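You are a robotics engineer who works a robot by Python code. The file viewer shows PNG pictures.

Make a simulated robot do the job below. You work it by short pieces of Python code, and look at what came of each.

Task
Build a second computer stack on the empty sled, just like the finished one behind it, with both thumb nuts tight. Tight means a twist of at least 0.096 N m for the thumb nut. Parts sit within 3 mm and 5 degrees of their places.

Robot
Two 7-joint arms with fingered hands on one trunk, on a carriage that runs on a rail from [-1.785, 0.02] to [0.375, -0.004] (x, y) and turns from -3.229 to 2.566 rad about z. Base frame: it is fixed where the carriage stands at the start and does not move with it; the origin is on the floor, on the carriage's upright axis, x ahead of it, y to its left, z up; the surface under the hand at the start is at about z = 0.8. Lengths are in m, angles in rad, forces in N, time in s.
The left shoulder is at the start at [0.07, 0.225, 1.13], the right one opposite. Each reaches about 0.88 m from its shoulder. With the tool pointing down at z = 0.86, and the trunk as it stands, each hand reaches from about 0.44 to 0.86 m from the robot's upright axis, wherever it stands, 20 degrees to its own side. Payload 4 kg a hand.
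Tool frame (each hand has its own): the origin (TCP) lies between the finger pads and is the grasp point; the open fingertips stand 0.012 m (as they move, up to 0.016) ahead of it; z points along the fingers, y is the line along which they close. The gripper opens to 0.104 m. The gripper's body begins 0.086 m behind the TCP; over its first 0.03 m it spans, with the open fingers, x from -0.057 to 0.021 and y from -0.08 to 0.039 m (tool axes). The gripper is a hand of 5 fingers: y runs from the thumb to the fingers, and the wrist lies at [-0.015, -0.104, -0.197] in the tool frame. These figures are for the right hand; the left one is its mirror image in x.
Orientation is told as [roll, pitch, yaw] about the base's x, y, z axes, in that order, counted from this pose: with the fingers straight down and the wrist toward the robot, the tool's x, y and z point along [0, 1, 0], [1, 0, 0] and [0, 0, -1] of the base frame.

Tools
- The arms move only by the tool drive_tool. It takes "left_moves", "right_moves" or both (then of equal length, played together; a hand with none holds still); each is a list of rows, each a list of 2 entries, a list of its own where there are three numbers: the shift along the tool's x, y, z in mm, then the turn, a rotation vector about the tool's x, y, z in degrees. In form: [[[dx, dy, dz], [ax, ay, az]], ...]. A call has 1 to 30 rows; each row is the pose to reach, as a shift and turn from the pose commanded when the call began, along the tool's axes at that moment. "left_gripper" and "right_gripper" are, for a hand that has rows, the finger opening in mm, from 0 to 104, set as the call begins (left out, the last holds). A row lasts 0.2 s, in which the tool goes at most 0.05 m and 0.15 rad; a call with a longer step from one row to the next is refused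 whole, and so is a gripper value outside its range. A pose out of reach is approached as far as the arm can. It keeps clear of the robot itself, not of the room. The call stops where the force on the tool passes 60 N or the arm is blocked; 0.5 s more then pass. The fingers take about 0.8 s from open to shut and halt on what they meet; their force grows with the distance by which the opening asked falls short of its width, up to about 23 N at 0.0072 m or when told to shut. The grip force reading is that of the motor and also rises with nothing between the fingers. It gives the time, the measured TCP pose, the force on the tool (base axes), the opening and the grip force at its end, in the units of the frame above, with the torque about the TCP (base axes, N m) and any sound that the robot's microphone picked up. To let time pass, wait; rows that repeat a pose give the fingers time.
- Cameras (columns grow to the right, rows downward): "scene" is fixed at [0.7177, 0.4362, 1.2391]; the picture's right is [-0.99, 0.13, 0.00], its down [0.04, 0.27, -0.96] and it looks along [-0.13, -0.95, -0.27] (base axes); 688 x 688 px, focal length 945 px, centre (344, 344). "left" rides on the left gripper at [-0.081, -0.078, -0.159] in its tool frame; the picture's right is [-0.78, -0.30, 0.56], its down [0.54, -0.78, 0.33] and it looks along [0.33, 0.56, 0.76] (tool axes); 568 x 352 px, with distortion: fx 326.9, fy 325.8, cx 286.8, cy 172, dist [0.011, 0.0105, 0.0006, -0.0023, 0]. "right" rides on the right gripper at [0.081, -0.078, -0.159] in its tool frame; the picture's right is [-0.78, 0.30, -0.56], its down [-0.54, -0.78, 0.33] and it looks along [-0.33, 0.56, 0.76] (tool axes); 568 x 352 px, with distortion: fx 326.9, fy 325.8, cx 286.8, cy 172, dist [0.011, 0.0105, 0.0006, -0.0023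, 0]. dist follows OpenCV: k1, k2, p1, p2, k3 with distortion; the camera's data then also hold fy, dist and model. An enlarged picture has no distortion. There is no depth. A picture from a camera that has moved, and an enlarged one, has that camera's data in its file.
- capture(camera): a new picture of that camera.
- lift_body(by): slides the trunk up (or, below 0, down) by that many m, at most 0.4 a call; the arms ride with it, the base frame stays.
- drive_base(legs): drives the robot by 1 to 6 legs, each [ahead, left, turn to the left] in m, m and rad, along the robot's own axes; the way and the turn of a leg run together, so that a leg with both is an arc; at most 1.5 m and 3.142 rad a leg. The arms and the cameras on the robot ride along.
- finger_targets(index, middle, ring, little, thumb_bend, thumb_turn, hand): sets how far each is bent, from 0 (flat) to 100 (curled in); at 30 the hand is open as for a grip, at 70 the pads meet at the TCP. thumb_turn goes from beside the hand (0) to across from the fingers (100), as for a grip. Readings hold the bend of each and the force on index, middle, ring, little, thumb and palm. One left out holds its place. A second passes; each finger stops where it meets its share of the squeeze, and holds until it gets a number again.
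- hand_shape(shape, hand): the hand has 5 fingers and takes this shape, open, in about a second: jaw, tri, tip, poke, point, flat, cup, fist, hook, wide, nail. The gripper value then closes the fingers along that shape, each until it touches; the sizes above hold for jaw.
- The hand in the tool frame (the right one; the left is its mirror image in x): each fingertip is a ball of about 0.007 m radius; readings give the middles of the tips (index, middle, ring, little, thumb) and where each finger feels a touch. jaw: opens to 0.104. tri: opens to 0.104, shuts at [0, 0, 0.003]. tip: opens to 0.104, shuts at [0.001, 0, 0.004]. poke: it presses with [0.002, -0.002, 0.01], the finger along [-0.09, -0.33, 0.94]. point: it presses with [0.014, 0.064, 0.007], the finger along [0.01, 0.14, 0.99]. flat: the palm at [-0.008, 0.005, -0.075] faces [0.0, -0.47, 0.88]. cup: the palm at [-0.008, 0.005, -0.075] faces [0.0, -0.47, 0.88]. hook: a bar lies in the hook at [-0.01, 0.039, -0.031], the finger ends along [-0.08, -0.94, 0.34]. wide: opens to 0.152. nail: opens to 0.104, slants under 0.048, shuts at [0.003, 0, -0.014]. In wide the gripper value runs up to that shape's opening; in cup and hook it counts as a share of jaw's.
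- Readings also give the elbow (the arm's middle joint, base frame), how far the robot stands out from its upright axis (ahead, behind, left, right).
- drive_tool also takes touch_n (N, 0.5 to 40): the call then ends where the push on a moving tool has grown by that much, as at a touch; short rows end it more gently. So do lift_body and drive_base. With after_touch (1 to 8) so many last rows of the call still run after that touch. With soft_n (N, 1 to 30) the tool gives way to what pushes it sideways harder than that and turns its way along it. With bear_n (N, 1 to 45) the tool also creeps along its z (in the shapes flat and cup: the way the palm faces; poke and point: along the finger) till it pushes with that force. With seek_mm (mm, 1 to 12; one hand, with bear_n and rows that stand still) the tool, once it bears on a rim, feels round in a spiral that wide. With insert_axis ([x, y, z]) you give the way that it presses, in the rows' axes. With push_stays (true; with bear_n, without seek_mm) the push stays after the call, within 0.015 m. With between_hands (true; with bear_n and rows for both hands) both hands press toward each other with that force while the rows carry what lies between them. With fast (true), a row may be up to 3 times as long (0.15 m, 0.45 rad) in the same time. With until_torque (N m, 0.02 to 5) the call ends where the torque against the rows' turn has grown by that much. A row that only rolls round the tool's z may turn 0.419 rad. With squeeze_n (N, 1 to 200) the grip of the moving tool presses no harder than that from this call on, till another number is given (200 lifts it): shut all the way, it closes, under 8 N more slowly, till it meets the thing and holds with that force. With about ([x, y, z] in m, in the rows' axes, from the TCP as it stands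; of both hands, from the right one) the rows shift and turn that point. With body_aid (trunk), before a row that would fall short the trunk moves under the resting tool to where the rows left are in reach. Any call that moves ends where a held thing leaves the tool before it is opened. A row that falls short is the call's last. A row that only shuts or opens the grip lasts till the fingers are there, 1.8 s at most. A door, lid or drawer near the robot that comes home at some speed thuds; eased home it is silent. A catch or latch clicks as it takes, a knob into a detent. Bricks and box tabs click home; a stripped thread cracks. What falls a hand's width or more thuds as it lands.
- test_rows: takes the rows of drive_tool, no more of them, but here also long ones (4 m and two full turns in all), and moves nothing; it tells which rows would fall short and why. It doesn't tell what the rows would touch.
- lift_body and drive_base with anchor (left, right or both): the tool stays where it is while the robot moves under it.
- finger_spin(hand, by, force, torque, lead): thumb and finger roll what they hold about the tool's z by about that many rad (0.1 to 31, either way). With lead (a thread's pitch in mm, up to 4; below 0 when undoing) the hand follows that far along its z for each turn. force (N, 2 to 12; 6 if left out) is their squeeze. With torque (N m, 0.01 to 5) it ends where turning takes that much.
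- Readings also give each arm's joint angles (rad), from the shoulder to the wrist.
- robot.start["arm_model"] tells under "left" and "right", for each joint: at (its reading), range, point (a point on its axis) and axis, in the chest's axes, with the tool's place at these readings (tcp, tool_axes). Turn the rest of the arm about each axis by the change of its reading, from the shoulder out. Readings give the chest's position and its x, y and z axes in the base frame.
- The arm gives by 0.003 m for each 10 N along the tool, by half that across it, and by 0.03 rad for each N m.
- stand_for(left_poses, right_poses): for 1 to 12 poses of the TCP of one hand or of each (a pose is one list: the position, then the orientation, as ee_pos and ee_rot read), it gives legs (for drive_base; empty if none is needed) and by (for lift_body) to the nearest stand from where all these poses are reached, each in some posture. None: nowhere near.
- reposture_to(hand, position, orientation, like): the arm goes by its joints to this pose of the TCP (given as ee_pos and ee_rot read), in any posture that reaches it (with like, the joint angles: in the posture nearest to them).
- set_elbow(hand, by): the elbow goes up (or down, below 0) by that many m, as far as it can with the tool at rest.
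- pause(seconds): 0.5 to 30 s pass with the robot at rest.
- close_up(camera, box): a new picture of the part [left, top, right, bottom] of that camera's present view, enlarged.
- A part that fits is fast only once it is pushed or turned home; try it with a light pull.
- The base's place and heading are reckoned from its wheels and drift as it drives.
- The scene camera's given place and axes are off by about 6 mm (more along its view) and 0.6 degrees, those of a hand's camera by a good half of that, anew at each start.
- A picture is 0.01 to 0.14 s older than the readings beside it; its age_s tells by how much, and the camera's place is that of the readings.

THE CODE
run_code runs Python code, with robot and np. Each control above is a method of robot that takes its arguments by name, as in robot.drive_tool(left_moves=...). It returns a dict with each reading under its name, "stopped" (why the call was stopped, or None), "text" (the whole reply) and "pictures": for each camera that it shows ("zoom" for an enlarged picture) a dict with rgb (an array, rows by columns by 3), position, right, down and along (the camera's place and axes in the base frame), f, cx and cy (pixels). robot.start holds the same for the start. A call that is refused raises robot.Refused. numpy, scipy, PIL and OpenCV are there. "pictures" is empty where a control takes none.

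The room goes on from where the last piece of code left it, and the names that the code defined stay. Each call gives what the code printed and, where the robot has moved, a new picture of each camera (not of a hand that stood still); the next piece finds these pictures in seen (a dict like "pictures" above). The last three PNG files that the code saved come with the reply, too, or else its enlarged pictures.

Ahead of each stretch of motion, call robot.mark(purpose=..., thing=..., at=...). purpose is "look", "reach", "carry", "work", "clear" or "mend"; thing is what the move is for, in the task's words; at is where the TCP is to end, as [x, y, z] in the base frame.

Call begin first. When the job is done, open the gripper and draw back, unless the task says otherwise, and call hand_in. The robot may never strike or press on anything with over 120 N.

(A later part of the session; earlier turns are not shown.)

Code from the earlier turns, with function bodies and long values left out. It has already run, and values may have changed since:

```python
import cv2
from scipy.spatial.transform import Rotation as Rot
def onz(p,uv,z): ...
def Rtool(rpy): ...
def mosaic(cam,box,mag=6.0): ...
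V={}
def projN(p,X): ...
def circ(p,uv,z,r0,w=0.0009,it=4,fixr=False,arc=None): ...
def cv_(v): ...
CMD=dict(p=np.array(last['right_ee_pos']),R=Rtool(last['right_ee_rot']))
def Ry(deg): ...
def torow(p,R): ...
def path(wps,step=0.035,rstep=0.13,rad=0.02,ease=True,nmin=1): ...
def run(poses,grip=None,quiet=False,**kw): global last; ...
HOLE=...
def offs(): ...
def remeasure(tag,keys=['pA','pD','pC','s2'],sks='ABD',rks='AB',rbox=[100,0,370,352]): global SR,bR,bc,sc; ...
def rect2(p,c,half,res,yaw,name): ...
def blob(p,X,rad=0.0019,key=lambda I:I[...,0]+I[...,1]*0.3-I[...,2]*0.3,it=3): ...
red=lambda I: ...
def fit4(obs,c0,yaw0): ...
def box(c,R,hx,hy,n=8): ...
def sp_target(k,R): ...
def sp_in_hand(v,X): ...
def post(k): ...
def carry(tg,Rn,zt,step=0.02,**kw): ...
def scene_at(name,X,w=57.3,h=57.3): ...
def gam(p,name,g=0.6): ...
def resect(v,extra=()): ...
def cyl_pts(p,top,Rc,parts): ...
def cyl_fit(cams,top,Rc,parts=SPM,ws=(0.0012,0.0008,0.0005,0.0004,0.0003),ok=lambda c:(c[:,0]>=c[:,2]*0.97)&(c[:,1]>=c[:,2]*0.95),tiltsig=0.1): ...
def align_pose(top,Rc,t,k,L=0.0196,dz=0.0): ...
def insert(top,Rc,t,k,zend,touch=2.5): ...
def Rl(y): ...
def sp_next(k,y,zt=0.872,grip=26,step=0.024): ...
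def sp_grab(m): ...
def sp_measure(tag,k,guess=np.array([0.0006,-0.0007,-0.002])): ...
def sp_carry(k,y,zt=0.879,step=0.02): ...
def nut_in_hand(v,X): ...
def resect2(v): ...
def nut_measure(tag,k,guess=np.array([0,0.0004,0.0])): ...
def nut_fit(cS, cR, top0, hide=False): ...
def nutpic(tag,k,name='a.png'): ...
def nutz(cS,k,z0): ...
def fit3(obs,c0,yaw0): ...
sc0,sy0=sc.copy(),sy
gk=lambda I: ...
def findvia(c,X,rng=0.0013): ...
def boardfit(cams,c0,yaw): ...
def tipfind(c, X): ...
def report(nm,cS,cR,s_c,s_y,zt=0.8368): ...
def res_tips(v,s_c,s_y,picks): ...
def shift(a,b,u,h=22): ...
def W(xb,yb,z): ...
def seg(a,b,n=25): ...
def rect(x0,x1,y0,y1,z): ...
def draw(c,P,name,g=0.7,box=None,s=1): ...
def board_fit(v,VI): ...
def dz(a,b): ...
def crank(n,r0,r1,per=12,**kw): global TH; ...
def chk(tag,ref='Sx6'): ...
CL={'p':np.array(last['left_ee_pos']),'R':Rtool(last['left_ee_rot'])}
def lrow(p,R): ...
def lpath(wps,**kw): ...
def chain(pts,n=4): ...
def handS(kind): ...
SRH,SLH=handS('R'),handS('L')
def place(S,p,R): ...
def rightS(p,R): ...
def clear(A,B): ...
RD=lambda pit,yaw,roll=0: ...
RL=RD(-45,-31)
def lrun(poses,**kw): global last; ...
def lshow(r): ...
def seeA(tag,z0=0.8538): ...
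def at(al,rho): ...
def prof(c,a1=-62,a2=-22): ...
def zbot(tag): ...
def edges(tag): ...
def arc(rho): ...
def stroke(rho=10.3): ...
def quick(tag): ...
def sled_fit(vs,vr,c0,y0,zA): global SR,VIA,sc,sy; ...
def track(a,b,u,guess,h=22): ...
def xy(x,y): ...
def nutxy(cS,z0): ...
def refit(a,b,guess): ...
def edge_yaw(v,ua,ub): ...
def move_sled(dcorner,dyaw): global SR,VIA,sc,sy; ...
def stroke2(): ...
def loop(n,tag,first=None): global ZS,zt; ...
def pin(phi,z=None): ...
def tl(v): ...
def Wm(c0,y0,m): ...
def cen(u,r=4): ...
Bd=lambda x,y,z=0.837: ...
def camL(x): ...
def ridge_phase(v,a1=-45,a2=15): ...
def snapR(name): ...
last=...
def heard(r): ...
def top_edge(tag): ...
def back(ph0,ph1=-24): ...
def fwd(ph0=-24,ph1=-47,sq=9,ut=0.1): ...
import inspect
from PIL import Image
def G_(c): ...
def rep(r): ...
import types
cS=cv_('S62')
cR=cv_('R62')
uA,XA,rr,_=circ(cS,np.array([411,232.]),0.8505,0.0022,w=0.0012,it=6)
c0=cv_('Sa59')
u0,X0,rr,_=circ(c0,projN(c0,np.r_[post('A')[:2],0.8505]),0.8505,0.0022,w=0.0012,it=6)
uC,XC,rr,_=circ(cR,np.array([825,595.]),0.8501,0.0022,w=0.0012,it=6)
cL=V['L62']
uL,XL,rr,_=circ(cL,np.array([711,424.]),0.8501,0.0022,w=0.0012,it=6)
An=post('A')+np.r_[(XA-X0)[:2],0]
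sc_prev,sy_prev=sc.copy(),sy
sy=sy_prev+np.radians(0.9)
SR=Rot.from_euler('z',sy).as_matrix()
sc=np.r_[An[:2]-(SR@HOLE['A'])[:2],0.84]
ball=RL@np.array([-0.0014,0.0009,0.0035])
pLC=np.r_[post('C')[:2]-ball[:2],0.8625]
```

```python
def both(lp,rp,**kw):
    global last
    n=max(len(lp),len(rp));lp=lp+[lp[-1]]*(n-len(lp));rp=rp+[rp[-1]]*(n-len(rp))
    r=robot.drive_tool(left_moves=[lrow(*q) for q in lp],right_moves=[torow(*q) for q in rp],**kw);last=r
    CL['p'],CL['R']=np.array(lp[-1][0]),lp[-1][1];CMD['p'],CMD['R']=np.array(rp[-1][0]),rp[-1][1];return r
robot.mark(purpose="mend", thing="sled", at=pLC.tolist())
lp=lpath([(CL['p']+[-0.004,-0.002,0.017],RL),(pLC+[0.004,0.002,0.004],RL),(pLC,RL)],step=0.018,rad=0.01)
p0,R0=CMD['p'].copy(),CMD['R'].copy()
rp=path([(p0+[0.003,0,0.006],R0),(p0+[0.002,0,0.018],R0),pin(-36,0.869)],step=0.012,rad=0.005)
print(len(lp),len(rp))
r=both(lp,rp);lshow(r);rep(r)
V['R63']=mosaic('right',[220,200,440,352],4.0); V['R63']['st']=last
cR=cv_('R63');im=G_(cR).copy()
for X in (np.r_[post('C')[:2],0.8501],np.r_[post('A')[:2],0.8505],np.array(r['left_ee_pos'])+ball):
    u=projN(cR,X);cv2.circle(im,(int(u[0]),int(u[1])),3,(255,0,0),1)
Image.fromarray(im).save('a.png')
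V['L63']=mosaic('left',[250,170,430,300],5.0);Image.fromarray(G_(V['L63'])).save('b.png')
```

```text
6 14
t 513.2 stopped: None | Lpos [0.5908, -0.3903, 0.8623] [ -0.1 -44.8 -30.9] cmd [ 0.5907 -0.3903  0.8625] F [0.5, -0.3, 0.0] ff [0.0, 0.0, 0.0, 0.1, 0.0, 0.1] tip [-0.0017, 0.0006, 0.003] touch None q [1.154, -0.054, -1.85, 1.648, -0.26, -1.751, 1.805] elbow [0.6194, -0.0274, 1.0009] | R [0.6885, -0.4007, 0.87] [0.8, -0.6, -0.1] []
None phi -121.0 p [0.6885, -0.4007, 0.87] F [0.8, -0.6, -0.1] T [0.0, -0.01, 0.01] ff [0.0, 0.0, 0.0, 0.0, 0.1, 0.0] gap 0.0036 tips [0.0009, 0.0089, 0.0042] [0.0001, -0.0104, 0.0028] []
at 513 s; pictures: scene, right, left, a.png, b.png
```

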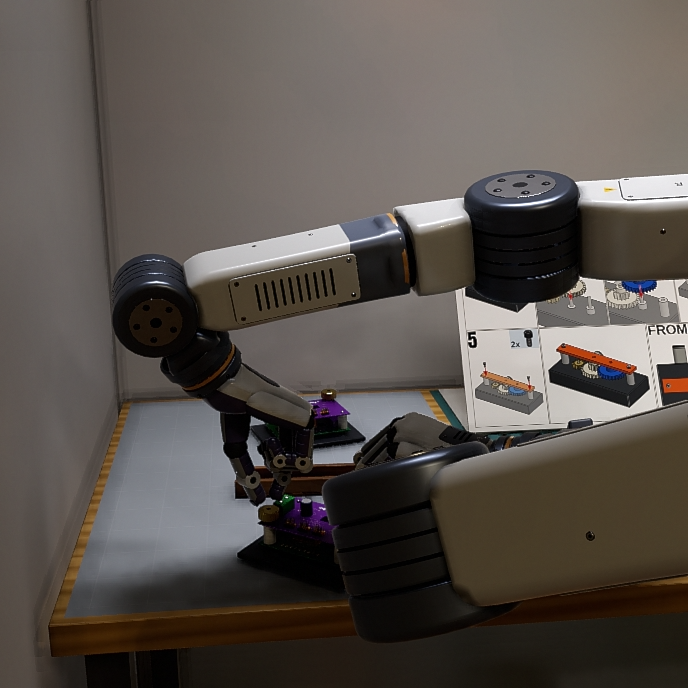

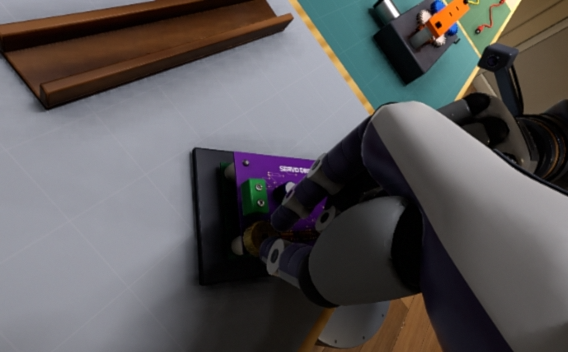

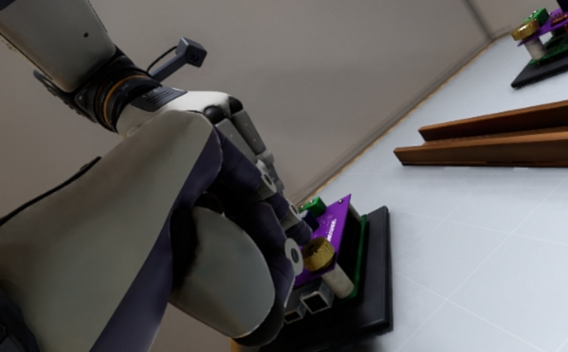

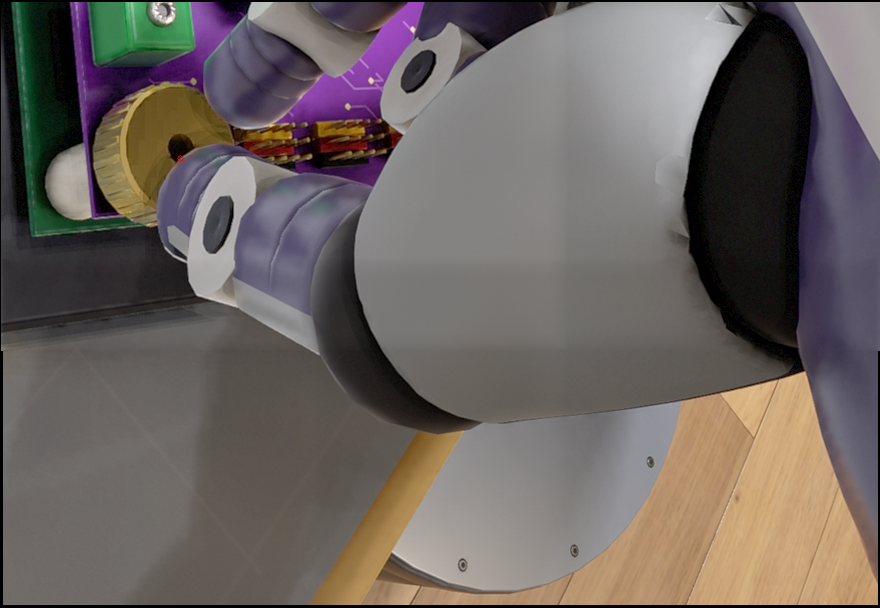

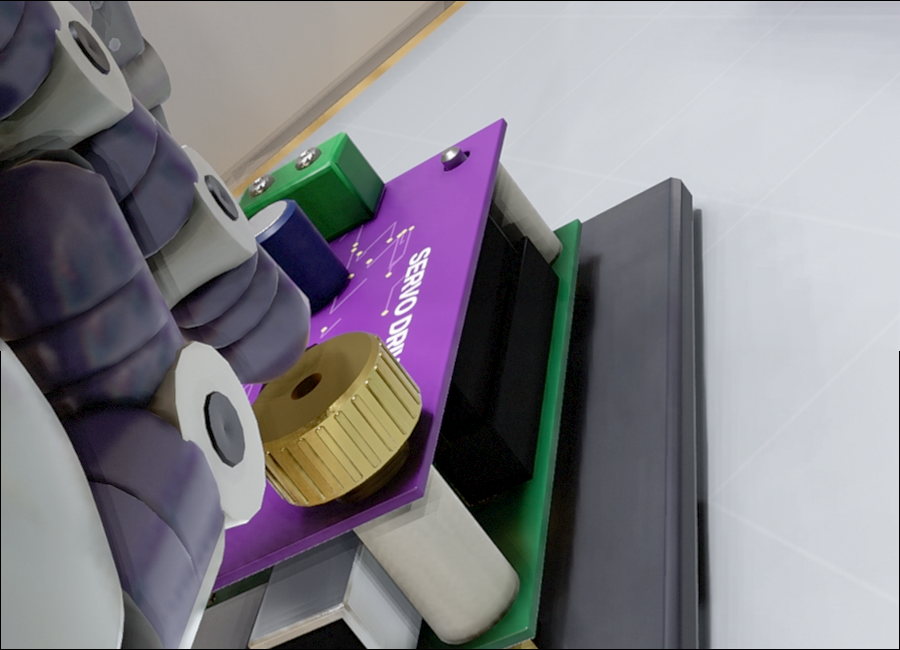

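```python
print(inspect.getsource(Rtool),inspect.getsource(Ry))
R0=np.array([[0,1,0],[1,0,0],[0,0,-1.]])
print(np.round(RD(-45,-31)-RL,6))
# any other helper that uses globals I overwrote?
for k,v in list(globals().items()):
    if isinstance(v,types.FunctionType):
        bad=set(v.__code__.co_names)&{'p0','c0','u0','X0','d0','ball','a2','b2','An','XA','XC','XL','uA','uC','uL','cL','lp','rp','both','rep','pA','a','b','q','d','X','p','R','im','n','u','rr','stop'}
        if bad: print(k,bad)
print(np.round(Rtool(last['right_ee_rot'])-CMD['R'],4))
for phi in range(-121,-20,12):
    p,R=pin(phi,0.869);print(phi,round(clear(place(SLH,pLC-[0,0,0.005],RL),rightS(p,R)),4),end='; ')
print(last['right_joint angles'],last['right_elbow'])
```

```text
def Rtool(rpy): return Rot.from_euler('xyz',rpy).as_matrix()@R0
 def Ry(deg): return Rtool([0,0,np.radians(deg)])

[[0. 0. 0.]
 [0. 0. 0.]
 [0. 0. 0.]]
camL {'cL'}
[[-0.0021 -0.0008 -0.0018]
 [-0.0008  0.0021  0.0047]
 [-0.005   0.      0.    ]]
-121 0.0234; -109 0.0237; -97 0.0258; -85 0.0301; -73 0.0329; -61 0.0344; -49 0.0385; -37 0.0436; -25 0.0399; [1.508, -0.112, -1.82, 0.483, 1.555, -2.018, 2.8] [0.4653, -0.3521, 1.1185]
at 513 s; pictures: none, as the robot has not moved
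```

```python
robot.mark(purpose="work", thing="sled", at=[0.5907,-0.3903,0.858])
r=robot.drive_tool(left_moves=[[[0,0,0],[0,0,0]]]*7,bear_n=16,push_stays=True,insert_axis=(RL.T@[0,0,-1]).tolist());last=r
lshow(r)
V['L64']=mosaic('left',[250,170,430,300],5.0);Image.fromarray(G_(V['L64'])).save('b.png')
cS=scene_at('Sa64',post('A')+[0,0,0.008]);print([a for a,b in edges('64') if 838<a<852])
uA,XA,rr,_=circ(cS,projN(cS,np.r_[post('A')[:2],0.8505]),0.8505,0.0022,w=0.0012,it=6);print('A scene',XA,rr)
```

```text
t 515.1 stopped: None | Lpos [0.5877, -0.3883, 0.8525] [ -0.7 -45.6 -30.7] cmd [ 0.5907 -0.3903  0.8625] F [-0.5, 3.1, 15.8] ff [19.1, 0.0, 0.0, 0.0, 0.1, 0.1] tip [-0.0015, 0.005, 0.0041] touch [[-0.0018, 0.0024, 0.0064], None, None, None, None] q [1.127, -0.058, -1.864, 1.623, -0.293, -1.742, 1.824] elbow [0.6133, -0.0261, 0.995] | R [0.6868, -0.3983, 0.8708] [-0.2, 0.3, 0.1] []
[np.float64(838.36), np.float64(839.92), np.float64(840.84), np.float64(841.48), np.float64(841.88), np.float64(850.04), np.float64(850.94)]
A scene [ 0.6876 -0.4009  0.8505] 0.002252881889876683
at 515 s; pictures: scene, left, b.png
```

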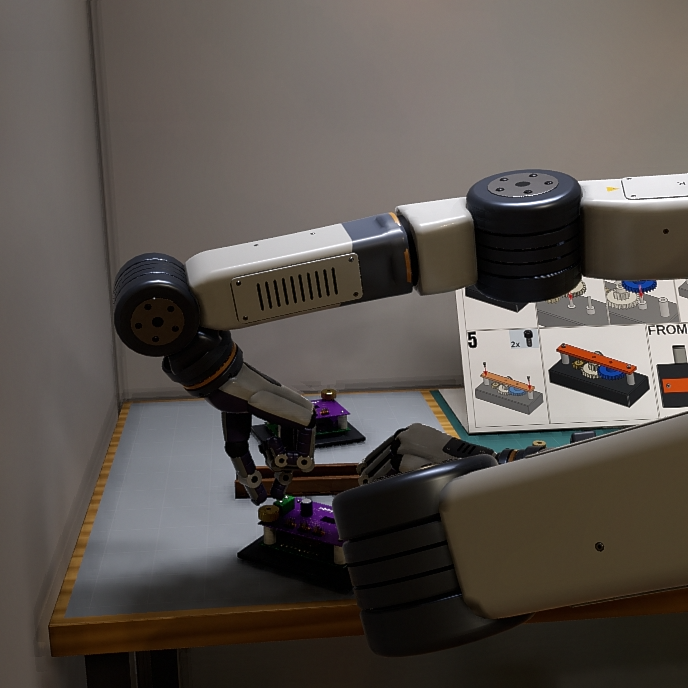

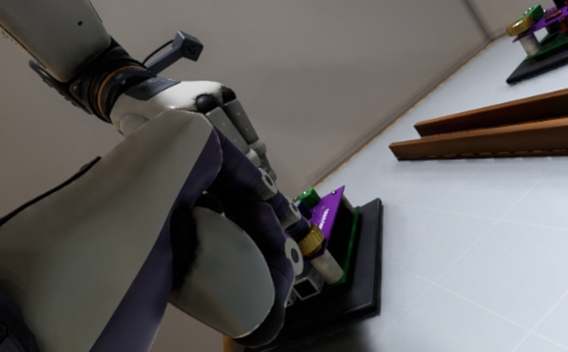

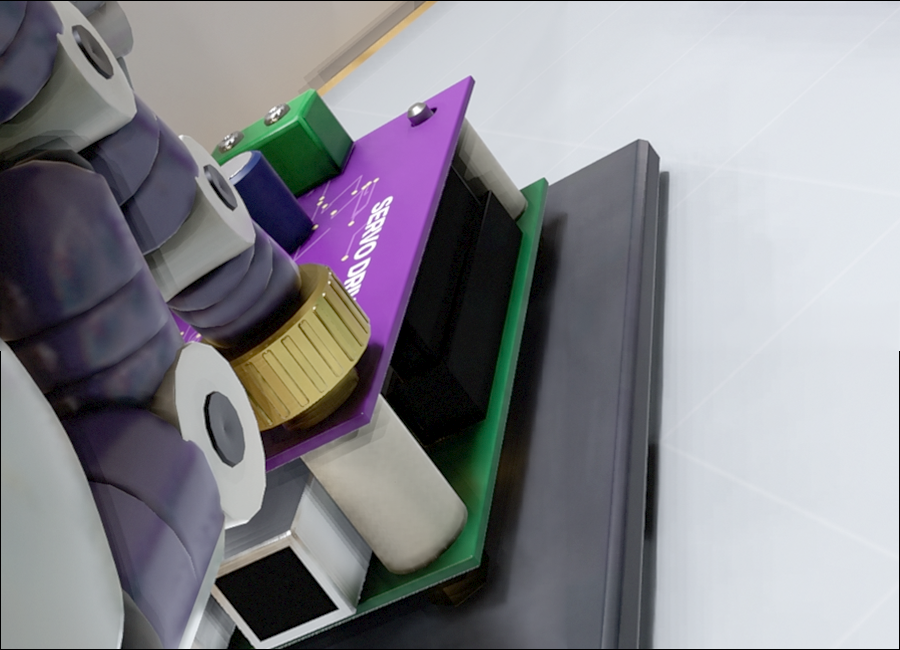

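```python
robot.mark(purpose="mend", thing="thumb nut", at=[0.6877,-0.4007,0.862])
CMD['p']=CMD['p']+(np.array(r['right_ee_pos'])-CMD['p'])*[0.8,0.8,1]
ps=[pin(-121+(121-27)*s,0.8705-0.008*max(0,s-0.5)*2) for s in (0.08,0.24,0.42,0.60,0.77,0.91,0.98,1.0)]
r=run(ps,grip=24,quiet=True);rep(r);print(r['left_contact_force'],r['left_ee_pos'])
snapR('Ra65');print(ridge_phase('Ra65',-50,-5))
cS=scene_at('Sa65',post('A')+[0,0,0.008])
```

```text
Traceback (most recent call last):
  File "code172", line 4, in <module>
    r=run(ps,grip=24,quiet=True);rep(r);print(r['left_contact_force'],r['left_ee_pos'])
  File "code15", line 41, in run
    r=robot.drive_tool(right_moves=rows,**kw);last=r
Refused: row 5 steps farther than a row can; nothing moved
at 515 s; pictures: scene
```

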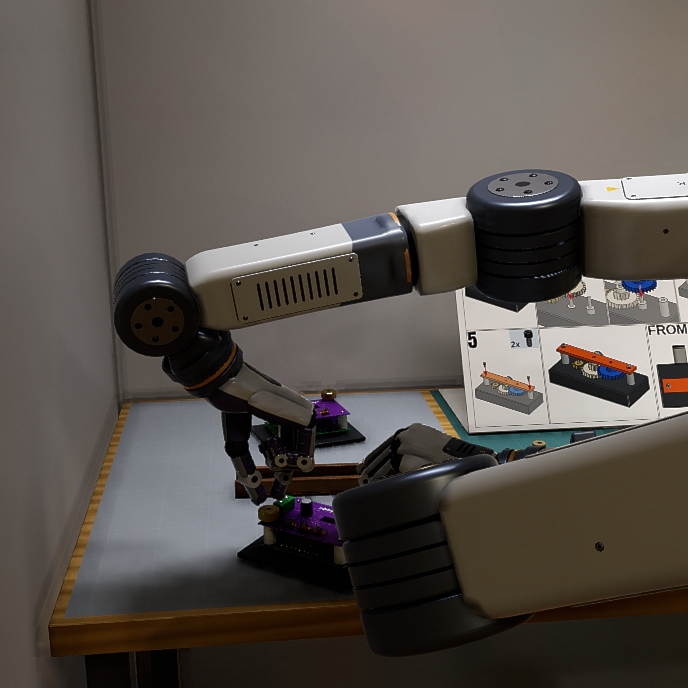

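```python
ps=path([pin(-74,0.8705),pin(-27,0.8625)],rstep=0.145)
print(len(ps))
r=run(ps,grip=24,quiet=True);rep(r);print(r['left_contact_force'],r['left_ee_pos'])
snapR('Ra65');print(ridge_phase('Ra65',-50,-5))
cS=scene_at('Sa65',post('A')+[0,0,0.008])
```

```text
14
None phi -26.9 p [0.6897, -0.4021, 0.8608] F [-0.2, -0.1, -0.4] T [0.01, -0.02, -0.01] ff [0.0, 0.1, 0.0, 0.0, 0.0, 0.0] gap 0.0225 tips [-0.0007, 0.0188, 0.0034] [-0.0003, -0.0199, 0.0025] []
[3.1, -1.3, 16.6] [0.5906, -0.3907, 0.8539]
(13.6, 1.2, array([-0.5, -1. , 10.6]))
at 519 s; pictures: scene, right, left, 1283_zoom.png, 1284_zoom.png
```

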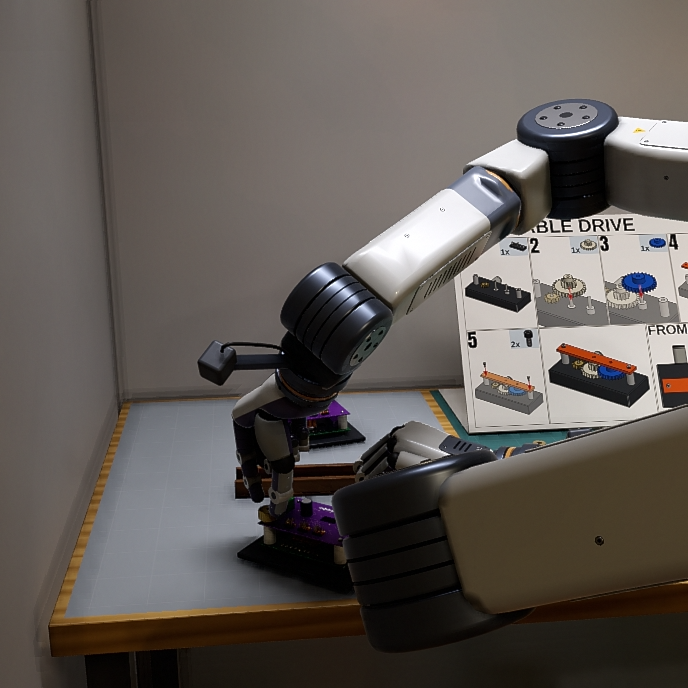

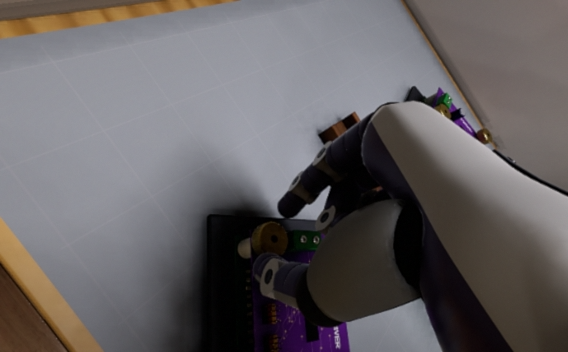

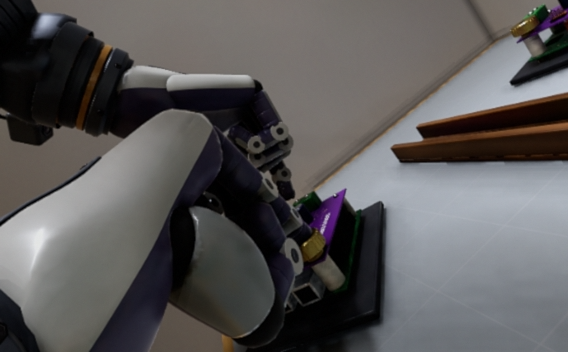

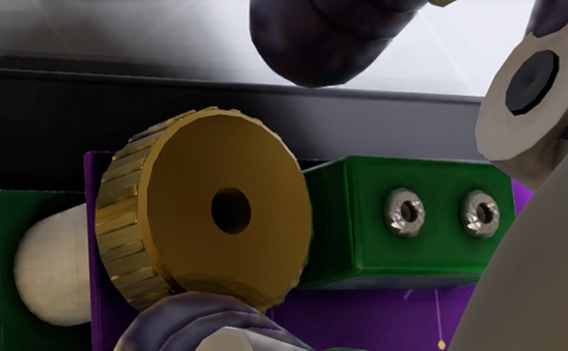

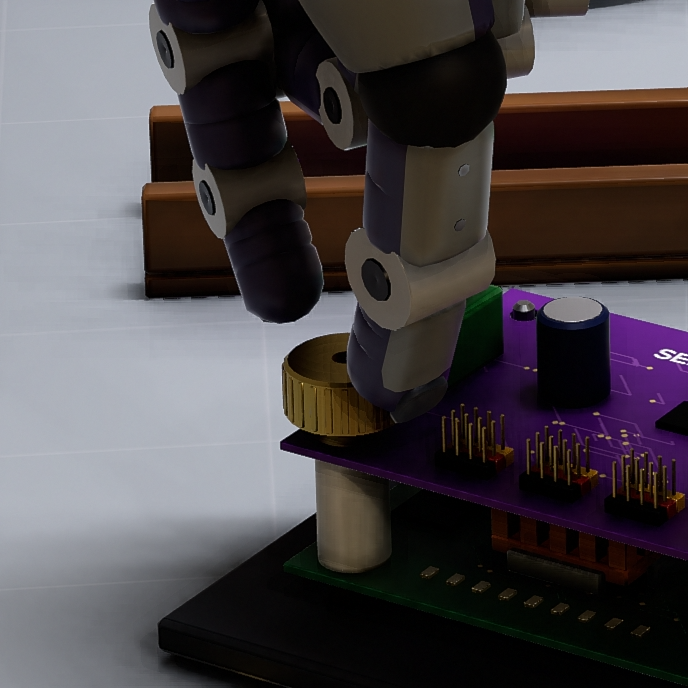

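```python
robot.mark(purpose="reach", thing="thumb nut", at=[0.6885,-0.4015,0.852])
ZP=0.8537
CMD['p']=CMD['p']-CMD['R']@np.array([-0.8,-0.7,0])*0.001
r=run([pin(-27,0.859),pin(-27,0.8555),pin(-27),pin(-27)],quiet=True);rep(r);print(r['left_contact_force'],r['left_ee_pos'])
snapR('Ra66');ph,_,nh=ridge_phase('Ra66',-50,-5);print(ph,nh)
cS=scene_at('Sa66',post('A')+[0,0,0.008]);print([a for a,b in edges('66') if 838<a<852])
uA,XA,rr,_=circ(cS,projN(cS,np.r_[post('A')[:2],0.8505]),0.8505,0.0022,w=0.0012,it=6);print('A scene',XA,rr)
```

```text
None phi -26.9 p [0.6858, -0.4022, 0.8508] F [0.1, 0.4, 1.1] T [0.01, 0.01, 0.01] ff [0.0, 0.0, 0.0, 0.0, 0.5, 0.0] gap 0.022 tips [-0.0007, 0.0188, 0.0034] [-0.0003, -0.0199, 0.0025] ['heard: snap']
[4.9, -2.9, 16.2] [0.592, -0.3915, 0.8546]
13.6 [ 1.  -0.2  1. ]
[np.float64(838.8), np.float64(840.34), np.float64(841.5), np.float64(841.92), np.float64(850.04), np.float64(851.12)]
A scene [ 0.6876 -0.4009  0.8505] 0.0022560978650589653
at 520 s; pictures: scene, right, 1287_zoom.png, 1288_zoom.png
```

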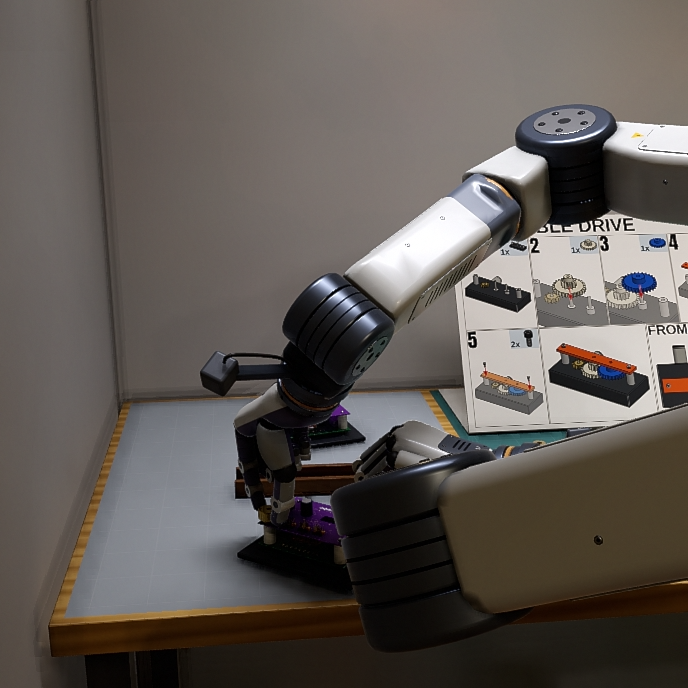

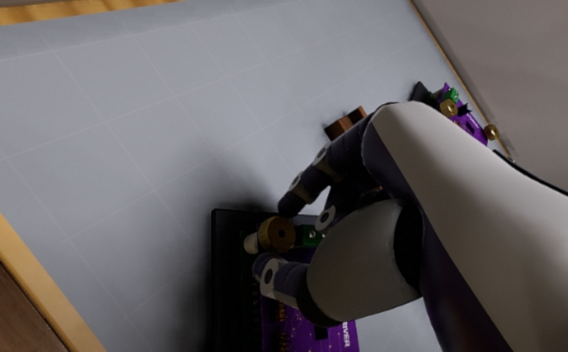

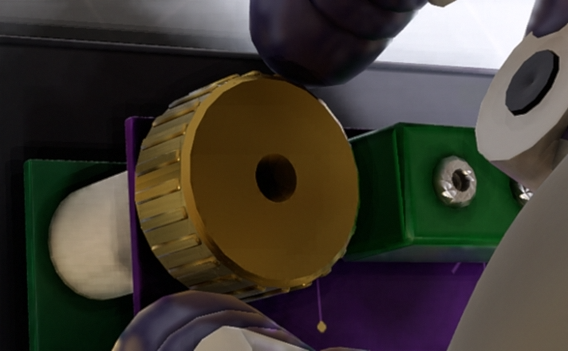

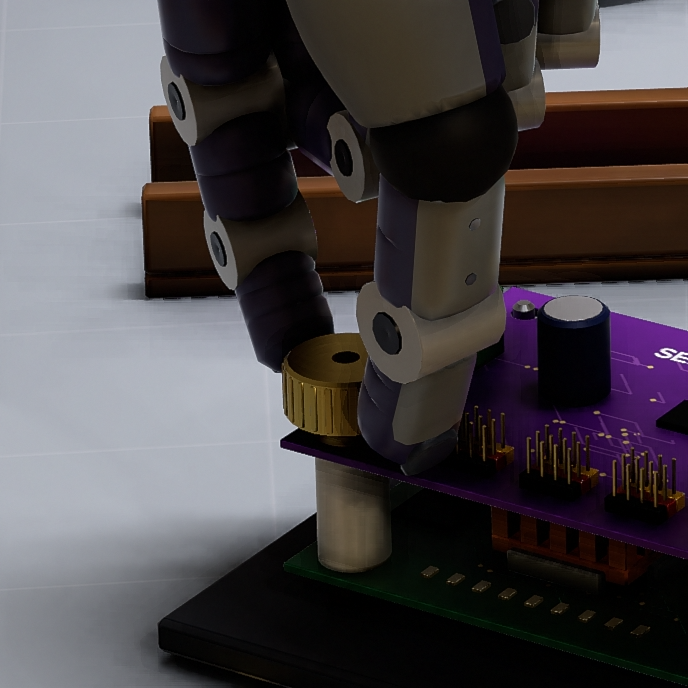

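```python
robot.mark(purpose="work", thing="thumb nut", at=[0.6868,-0.4018,0.852])
ZP=0.8545
CMD['p']=CMD['p']-CMD['R']@np.array([0.7,0,0])*0.001
r=run([pin(-27)]*4,grip=5,squeeze_n=13,quiet=True);rep(r);print(r['left_contact_force'],r['left_ee_pos'])
snapR('Ra67');ph,_,nh=ridge_phase('Ra67',-50,-5);print(ph,nh)
cS=scene_at('Sa67',post('A')+[0,0,0.008]);print([a for a,b in edges('67') if 838<a<852])
```

```text
None phi -26.8 p [0.6892, -0.4014, 0.8509] F [2.8, 0.6, -0.1] T [-0.01, -0.05, 0.02] ff [13.2, 0.0, 0.0, 0.1, 11.8, 0.1] gap 0.0129 tips [0.0001, 0.014, 0.0041] [0.001, -0.0154, 0.0031] []
[5.2, 0.7, 17.5] [0.5937, -0.3892, 0.8555]
13.6 [-0.5 -0.7  0.8]
[np.float64(838.96), np.float64(840.6), np.float64(841.52), np.float64(841.96), np.float64(850.1), np.float64(851.18)]
at 522 s; pictures: scene, right, 1291_zoom.png, 1292_zoom.png
```

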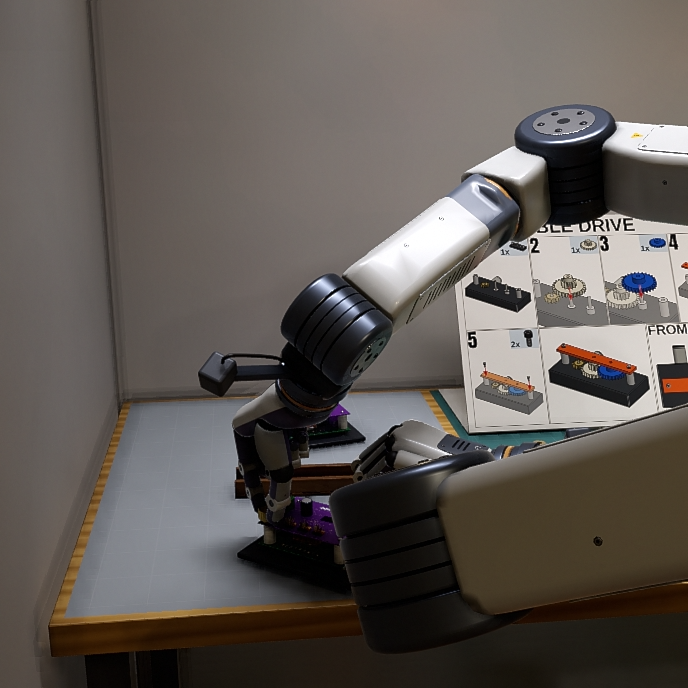

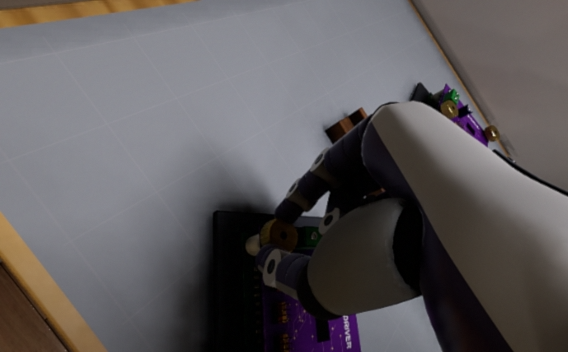

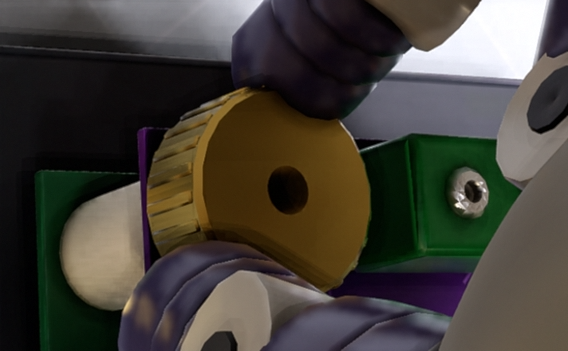

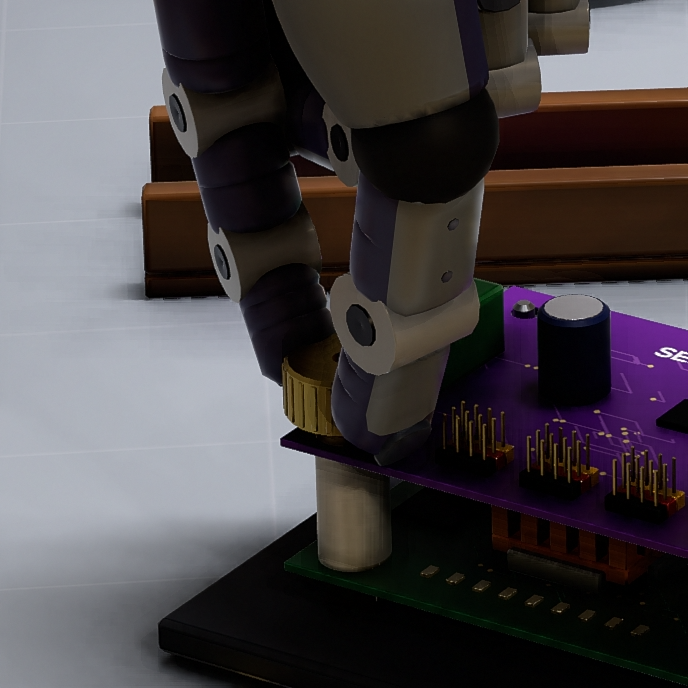

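```python
ZP=0.8565
CMD['p']=CMD['p']-CMD['R']@np.array([-0.5,-0.3,0])*0.001
r=run([pin(-27)]*2,grip=20,quiet=True);rep(r);print(r['left_contact_force'],r['left_ee_pos'])
snapR('Ra68');ph,_,nh=ridge_phase('Ra68',-50,-5);print(ph,nh)
cS=scene_at('Sa68',post('A')+[0,0,0.008]);print([a for a,b in edges('68') if 838<a<852])
```

```text
None phi -26.9 p [0.688, -0.4026, 0.8552] F [0.3, 1.3, 0.2] T [-0.01, 0.01, 0.02] ff [0.1, 0.1, 0.0, 0.1, 0.0, 0.0] gap 0.0176 tips [0.0007, 0.0171, 0.005] [0.0014, -0.0177, 0.0028] []
[0.1, -2.4, 15.5] [0.5898, -0.392, 0.8553]
13.4 [0.1 0.3 4.6]
[np.float64(839.06), np.float64(840.6), np.float64(841.5), np.float64(841.94), np.float64(850.06), np.float64(851.14)]
at 523 s; pictures: scene, right, left, 1295_zoom.png, 1296_zoom.png
```

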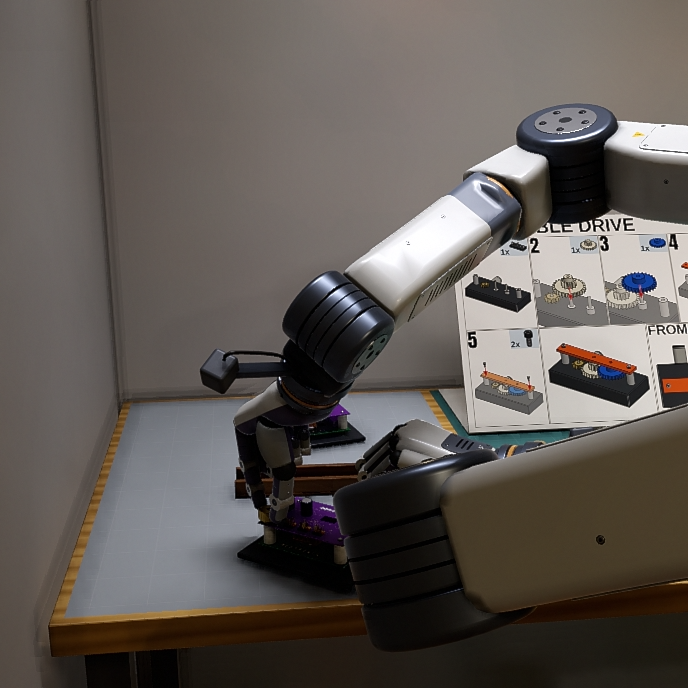

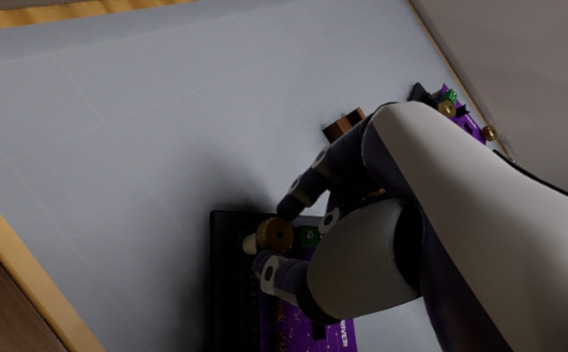

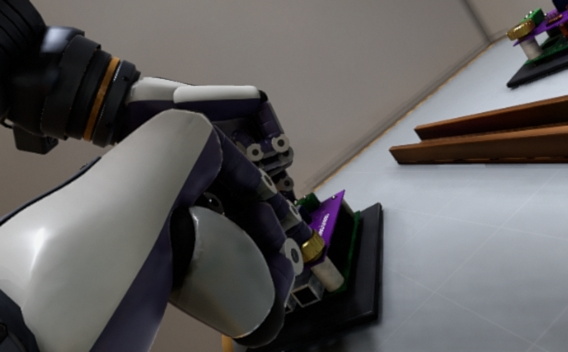

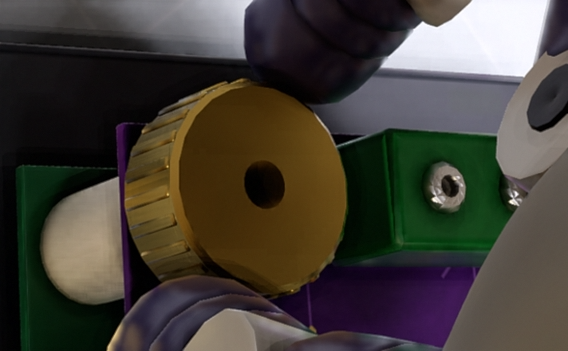

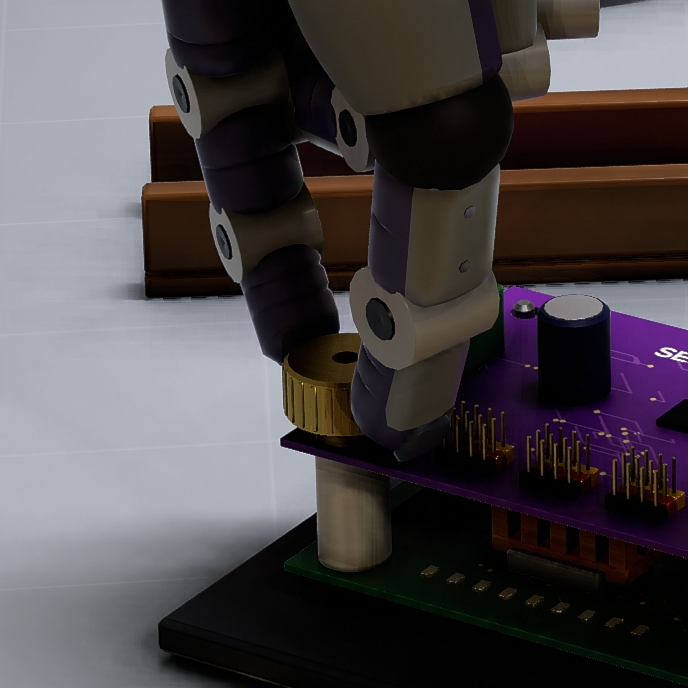

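```python
r=robot.pause(seconds=1.0);last=r;rep(r);lshow(r)
cS=scene_at('Sa69',post('A')+[0,0,0.008]);print([a for a,b in edges('69') if 838<a<852])
V['L69']=mosaic('left',[270,200,360,290],6.0);Image.fromarray(G_(V['L69'])).save('b.png')
for k in ['64','65','66','67','68','69']:
    c=cv_('Sa'+k);print(k,[shift(cv_('Sa64'),c,projN(cv_('Sa64'),X),h=14) for X in (W(47,33,0.837),W(47,33,0.8125),W(60,47,0.805),W(39,-29,0.839))])
```

```text
None phi -26.9 p [0.6881, -0.4025, 0.8552] F [0.1, -0.4, -0.2] T [0.01, -0.01, 0.02] ff [0.1, 0.0, 0.0, 0.0, 0.1, 0.0] gap 0.0177 tips [0.0007, 0.0171, 0.005] [0.0014, -0.0177, 0.0028] []
t 523.6 stopped: None | Lpos [0.5896, -0.3919, 0.8555] [ -0.8 -45.7 -30.6] cmd [ 0.5907 -0.3903  0.8625] F [-0.2, -3.2, 16.9] ff [16.3, 0.0, 0.0, 0.1, 0.0, 0.0] tip [-0.0024, -0.0002, 0.0029] touch [[-0.0015, -0.0026, 0.0061], None, None, None, None] q [1.122, -0.059, -1.859, 1.614, -0.297, -1.735, 1.822] elbow [0.6119, -0.0276, 0.9944] | R [0.6881, -0.4025, 0.8552] [0.1, -0.4, -0.2] []
[np.float64(839.06), np.float64(840.6), np.float64(841.5), np.float64(841.94), np.float64(850.06), np.float64(851.14)]
64 [[0.0, -0.009999999776482582], [0.0, 0.019999999552965164], [0.029999999329447746, -0.009999999776482582], [0.0, -0.019999999552965164]]
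65 [[-0.03999999910593033, -0.12999999523162842], [0.49000000953674316, 0.1599999964237213], [-0.029999999329447746, -0.05000000074505806], [0.019999999552965164, -0.05999999865889549]]
66 [[0.009999999776482582, -0.4399999976158142], [1.0399999618530273, 0.15000000596046448], [-0.03999999910593033, -0.05999999865889549], [0.07000000029802322, -0.12999999523162842]]
67 [[0.029999999329447746, -0.6899999976158142], [1.1399999856948853, 0.07000000029802322], [-0.0, -0.03999999910593033], [0.09000000357627869, -0.17000000178813934]]
68 [[0.019999999552965164, -0.6700000166893005], [1.2599999904632568, 0.12999999523162842], [0.019999999552965164, -0.029999999329447746], [0.09000000357627869, -0.17000000178813934]]
69 [[0.019999999552965164, -0.6700000166893005], [1.1799999475479126, 0.10000000149011612], [-0.0, -0.03999999910593033], [0.09000000357627869, -0.18000000715255737]]
at 524 s; pictures: scene, b.png
```

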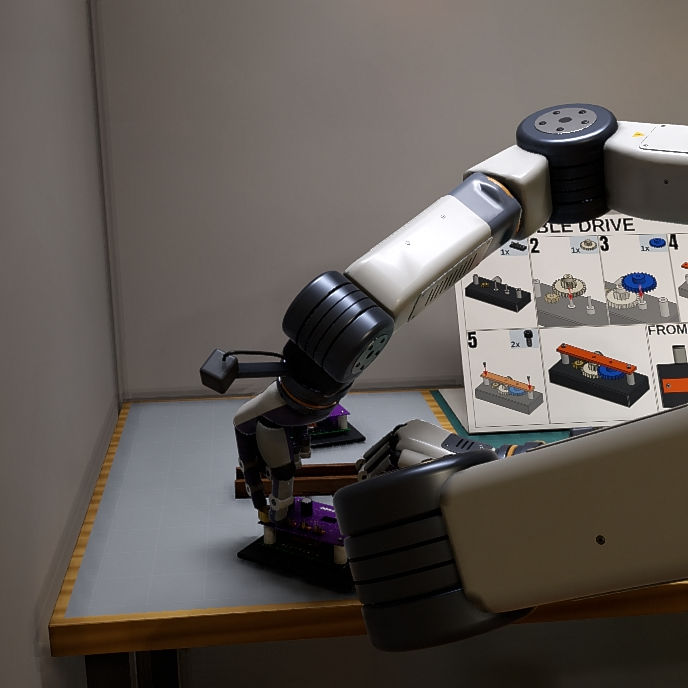

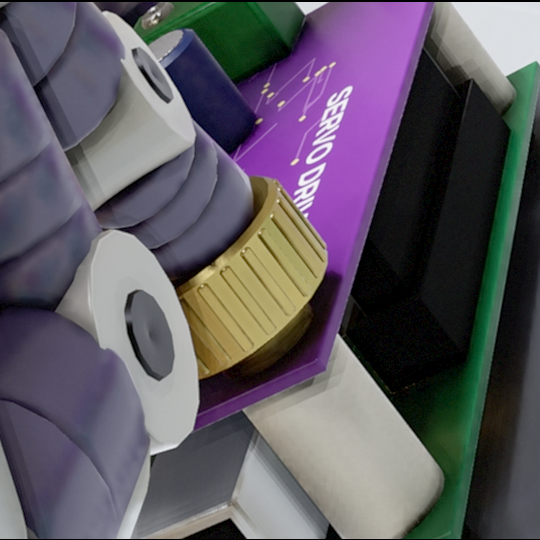

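```python
ZP=0.8548
r=run([pin(-27)]*4,grip=5,squeeze_n=14,quiet=True);rep(r);print(r['left_contact_force'],r['left_ee_pos'])
snapR('Ra70');ph,_,nh=ridge_phase('Ra70',-50,-5);print(ph,nh)
cS=scene_at('Sa70',post('A')+[0,0,0.008]);print([a for a,b in edges('70') if 838<a<852])
```

```text
None phi -26.8 p [0.6876, -0.4006, 0.8532] F [1.9, 0.6, 1.2] T [-0.01, 0.01, 0.0] ff [8.3, 0.0, 0.0, 0.0, 7.4, 0.0] gap 0.0139 tips [0.0019, 0.0141, 0.0042] [0.001, -0.0155, 0.0022] []
[0.1, -1.4, 14.7] [0.5886, -0.3916, 0.8554]
13.5 [-0.  -0.2  3. ]
[np.float64(839.02), np.float64(840.58), np.float64(841.5), np.float64(841.94), np.float64(850.06), np.float64(851.16)]
at 525 s; pictures: scene, right, 1304_zoom.png, 1305_zoom.png
```

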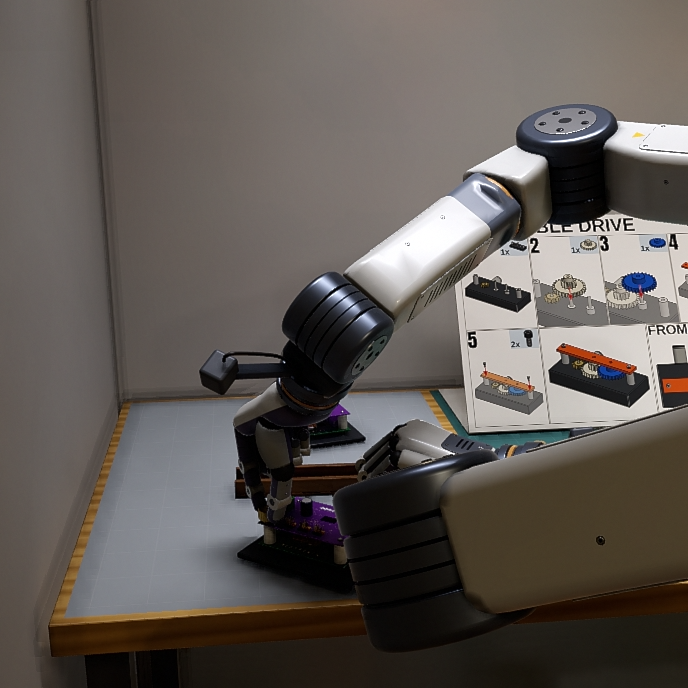

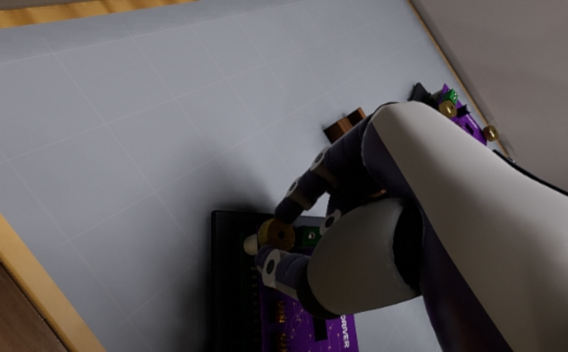

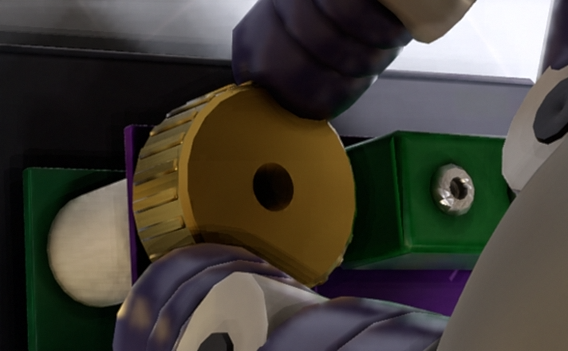

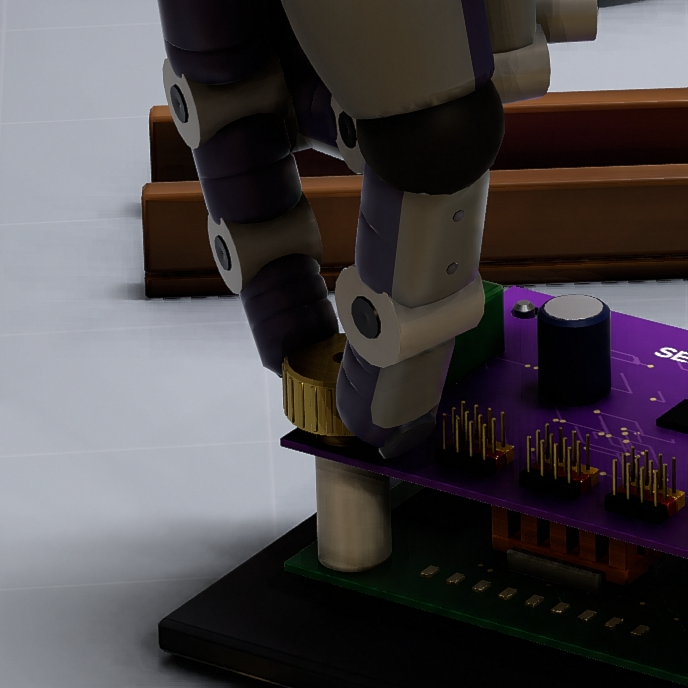

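```python
CMD['p']=CMD['p']-CMD['R']@np.array([-0.8,0,0])*0.001
ZP=0.8525
r=run([pin(-27,0.8535),pin(-27),pin(-30),pin(-35),pin(-40),pin(-44)],grip=4,squeeze_n=15,until_torque=0.17,quiet=True);rep(r);print(r['left_contact_force'],r['left_ee_pos'])
def chk(k):
    snapR('Ra'+k);ph,_,nh=ridge_phase('Ra'+k,-50,-5)
    cS=scene_at('Sa'+k,post('A')+[0,0,0.008]);c=cv_('Sa64')
    print('phase',ph,'nut',nh,[float(a) for a,b in edges(k) if 838<a<852],'board/plate',[np.round(shift(c,cS,projN(c,X),h=14),2).tolist() for X in (W(47,33,0.837),W(60,47,0.805))]);return nh
nh=chk('71')
```

```text
None phi -44.0 p [0.6864, -0.402, 0.8509] F [1.2, 0.2, 2.1] T [-0.01, 0.01, 0.06] ff [14.4, 0.0, 0.1, 0.1, 14.5, 0.0] gap 0.0133 tips [0.0034, 0.013, 0.0043] [0.001, -0.0155, 0.0022] []
[-0.3, -1.8, 17.3] [0.5884, -0.3914, 0.8551]
phase 13.0 nut [ 2.2 -1.2  0.7] [838.92, 840.56, 841.5, 841.94, 849.74, 850.08, 851.22] board/plate [[0.03, -0.67], [0.03, -0.04]]
at 527 s; pictures: scene, right, 1308_zoom.png, 1309_zoom.png
```

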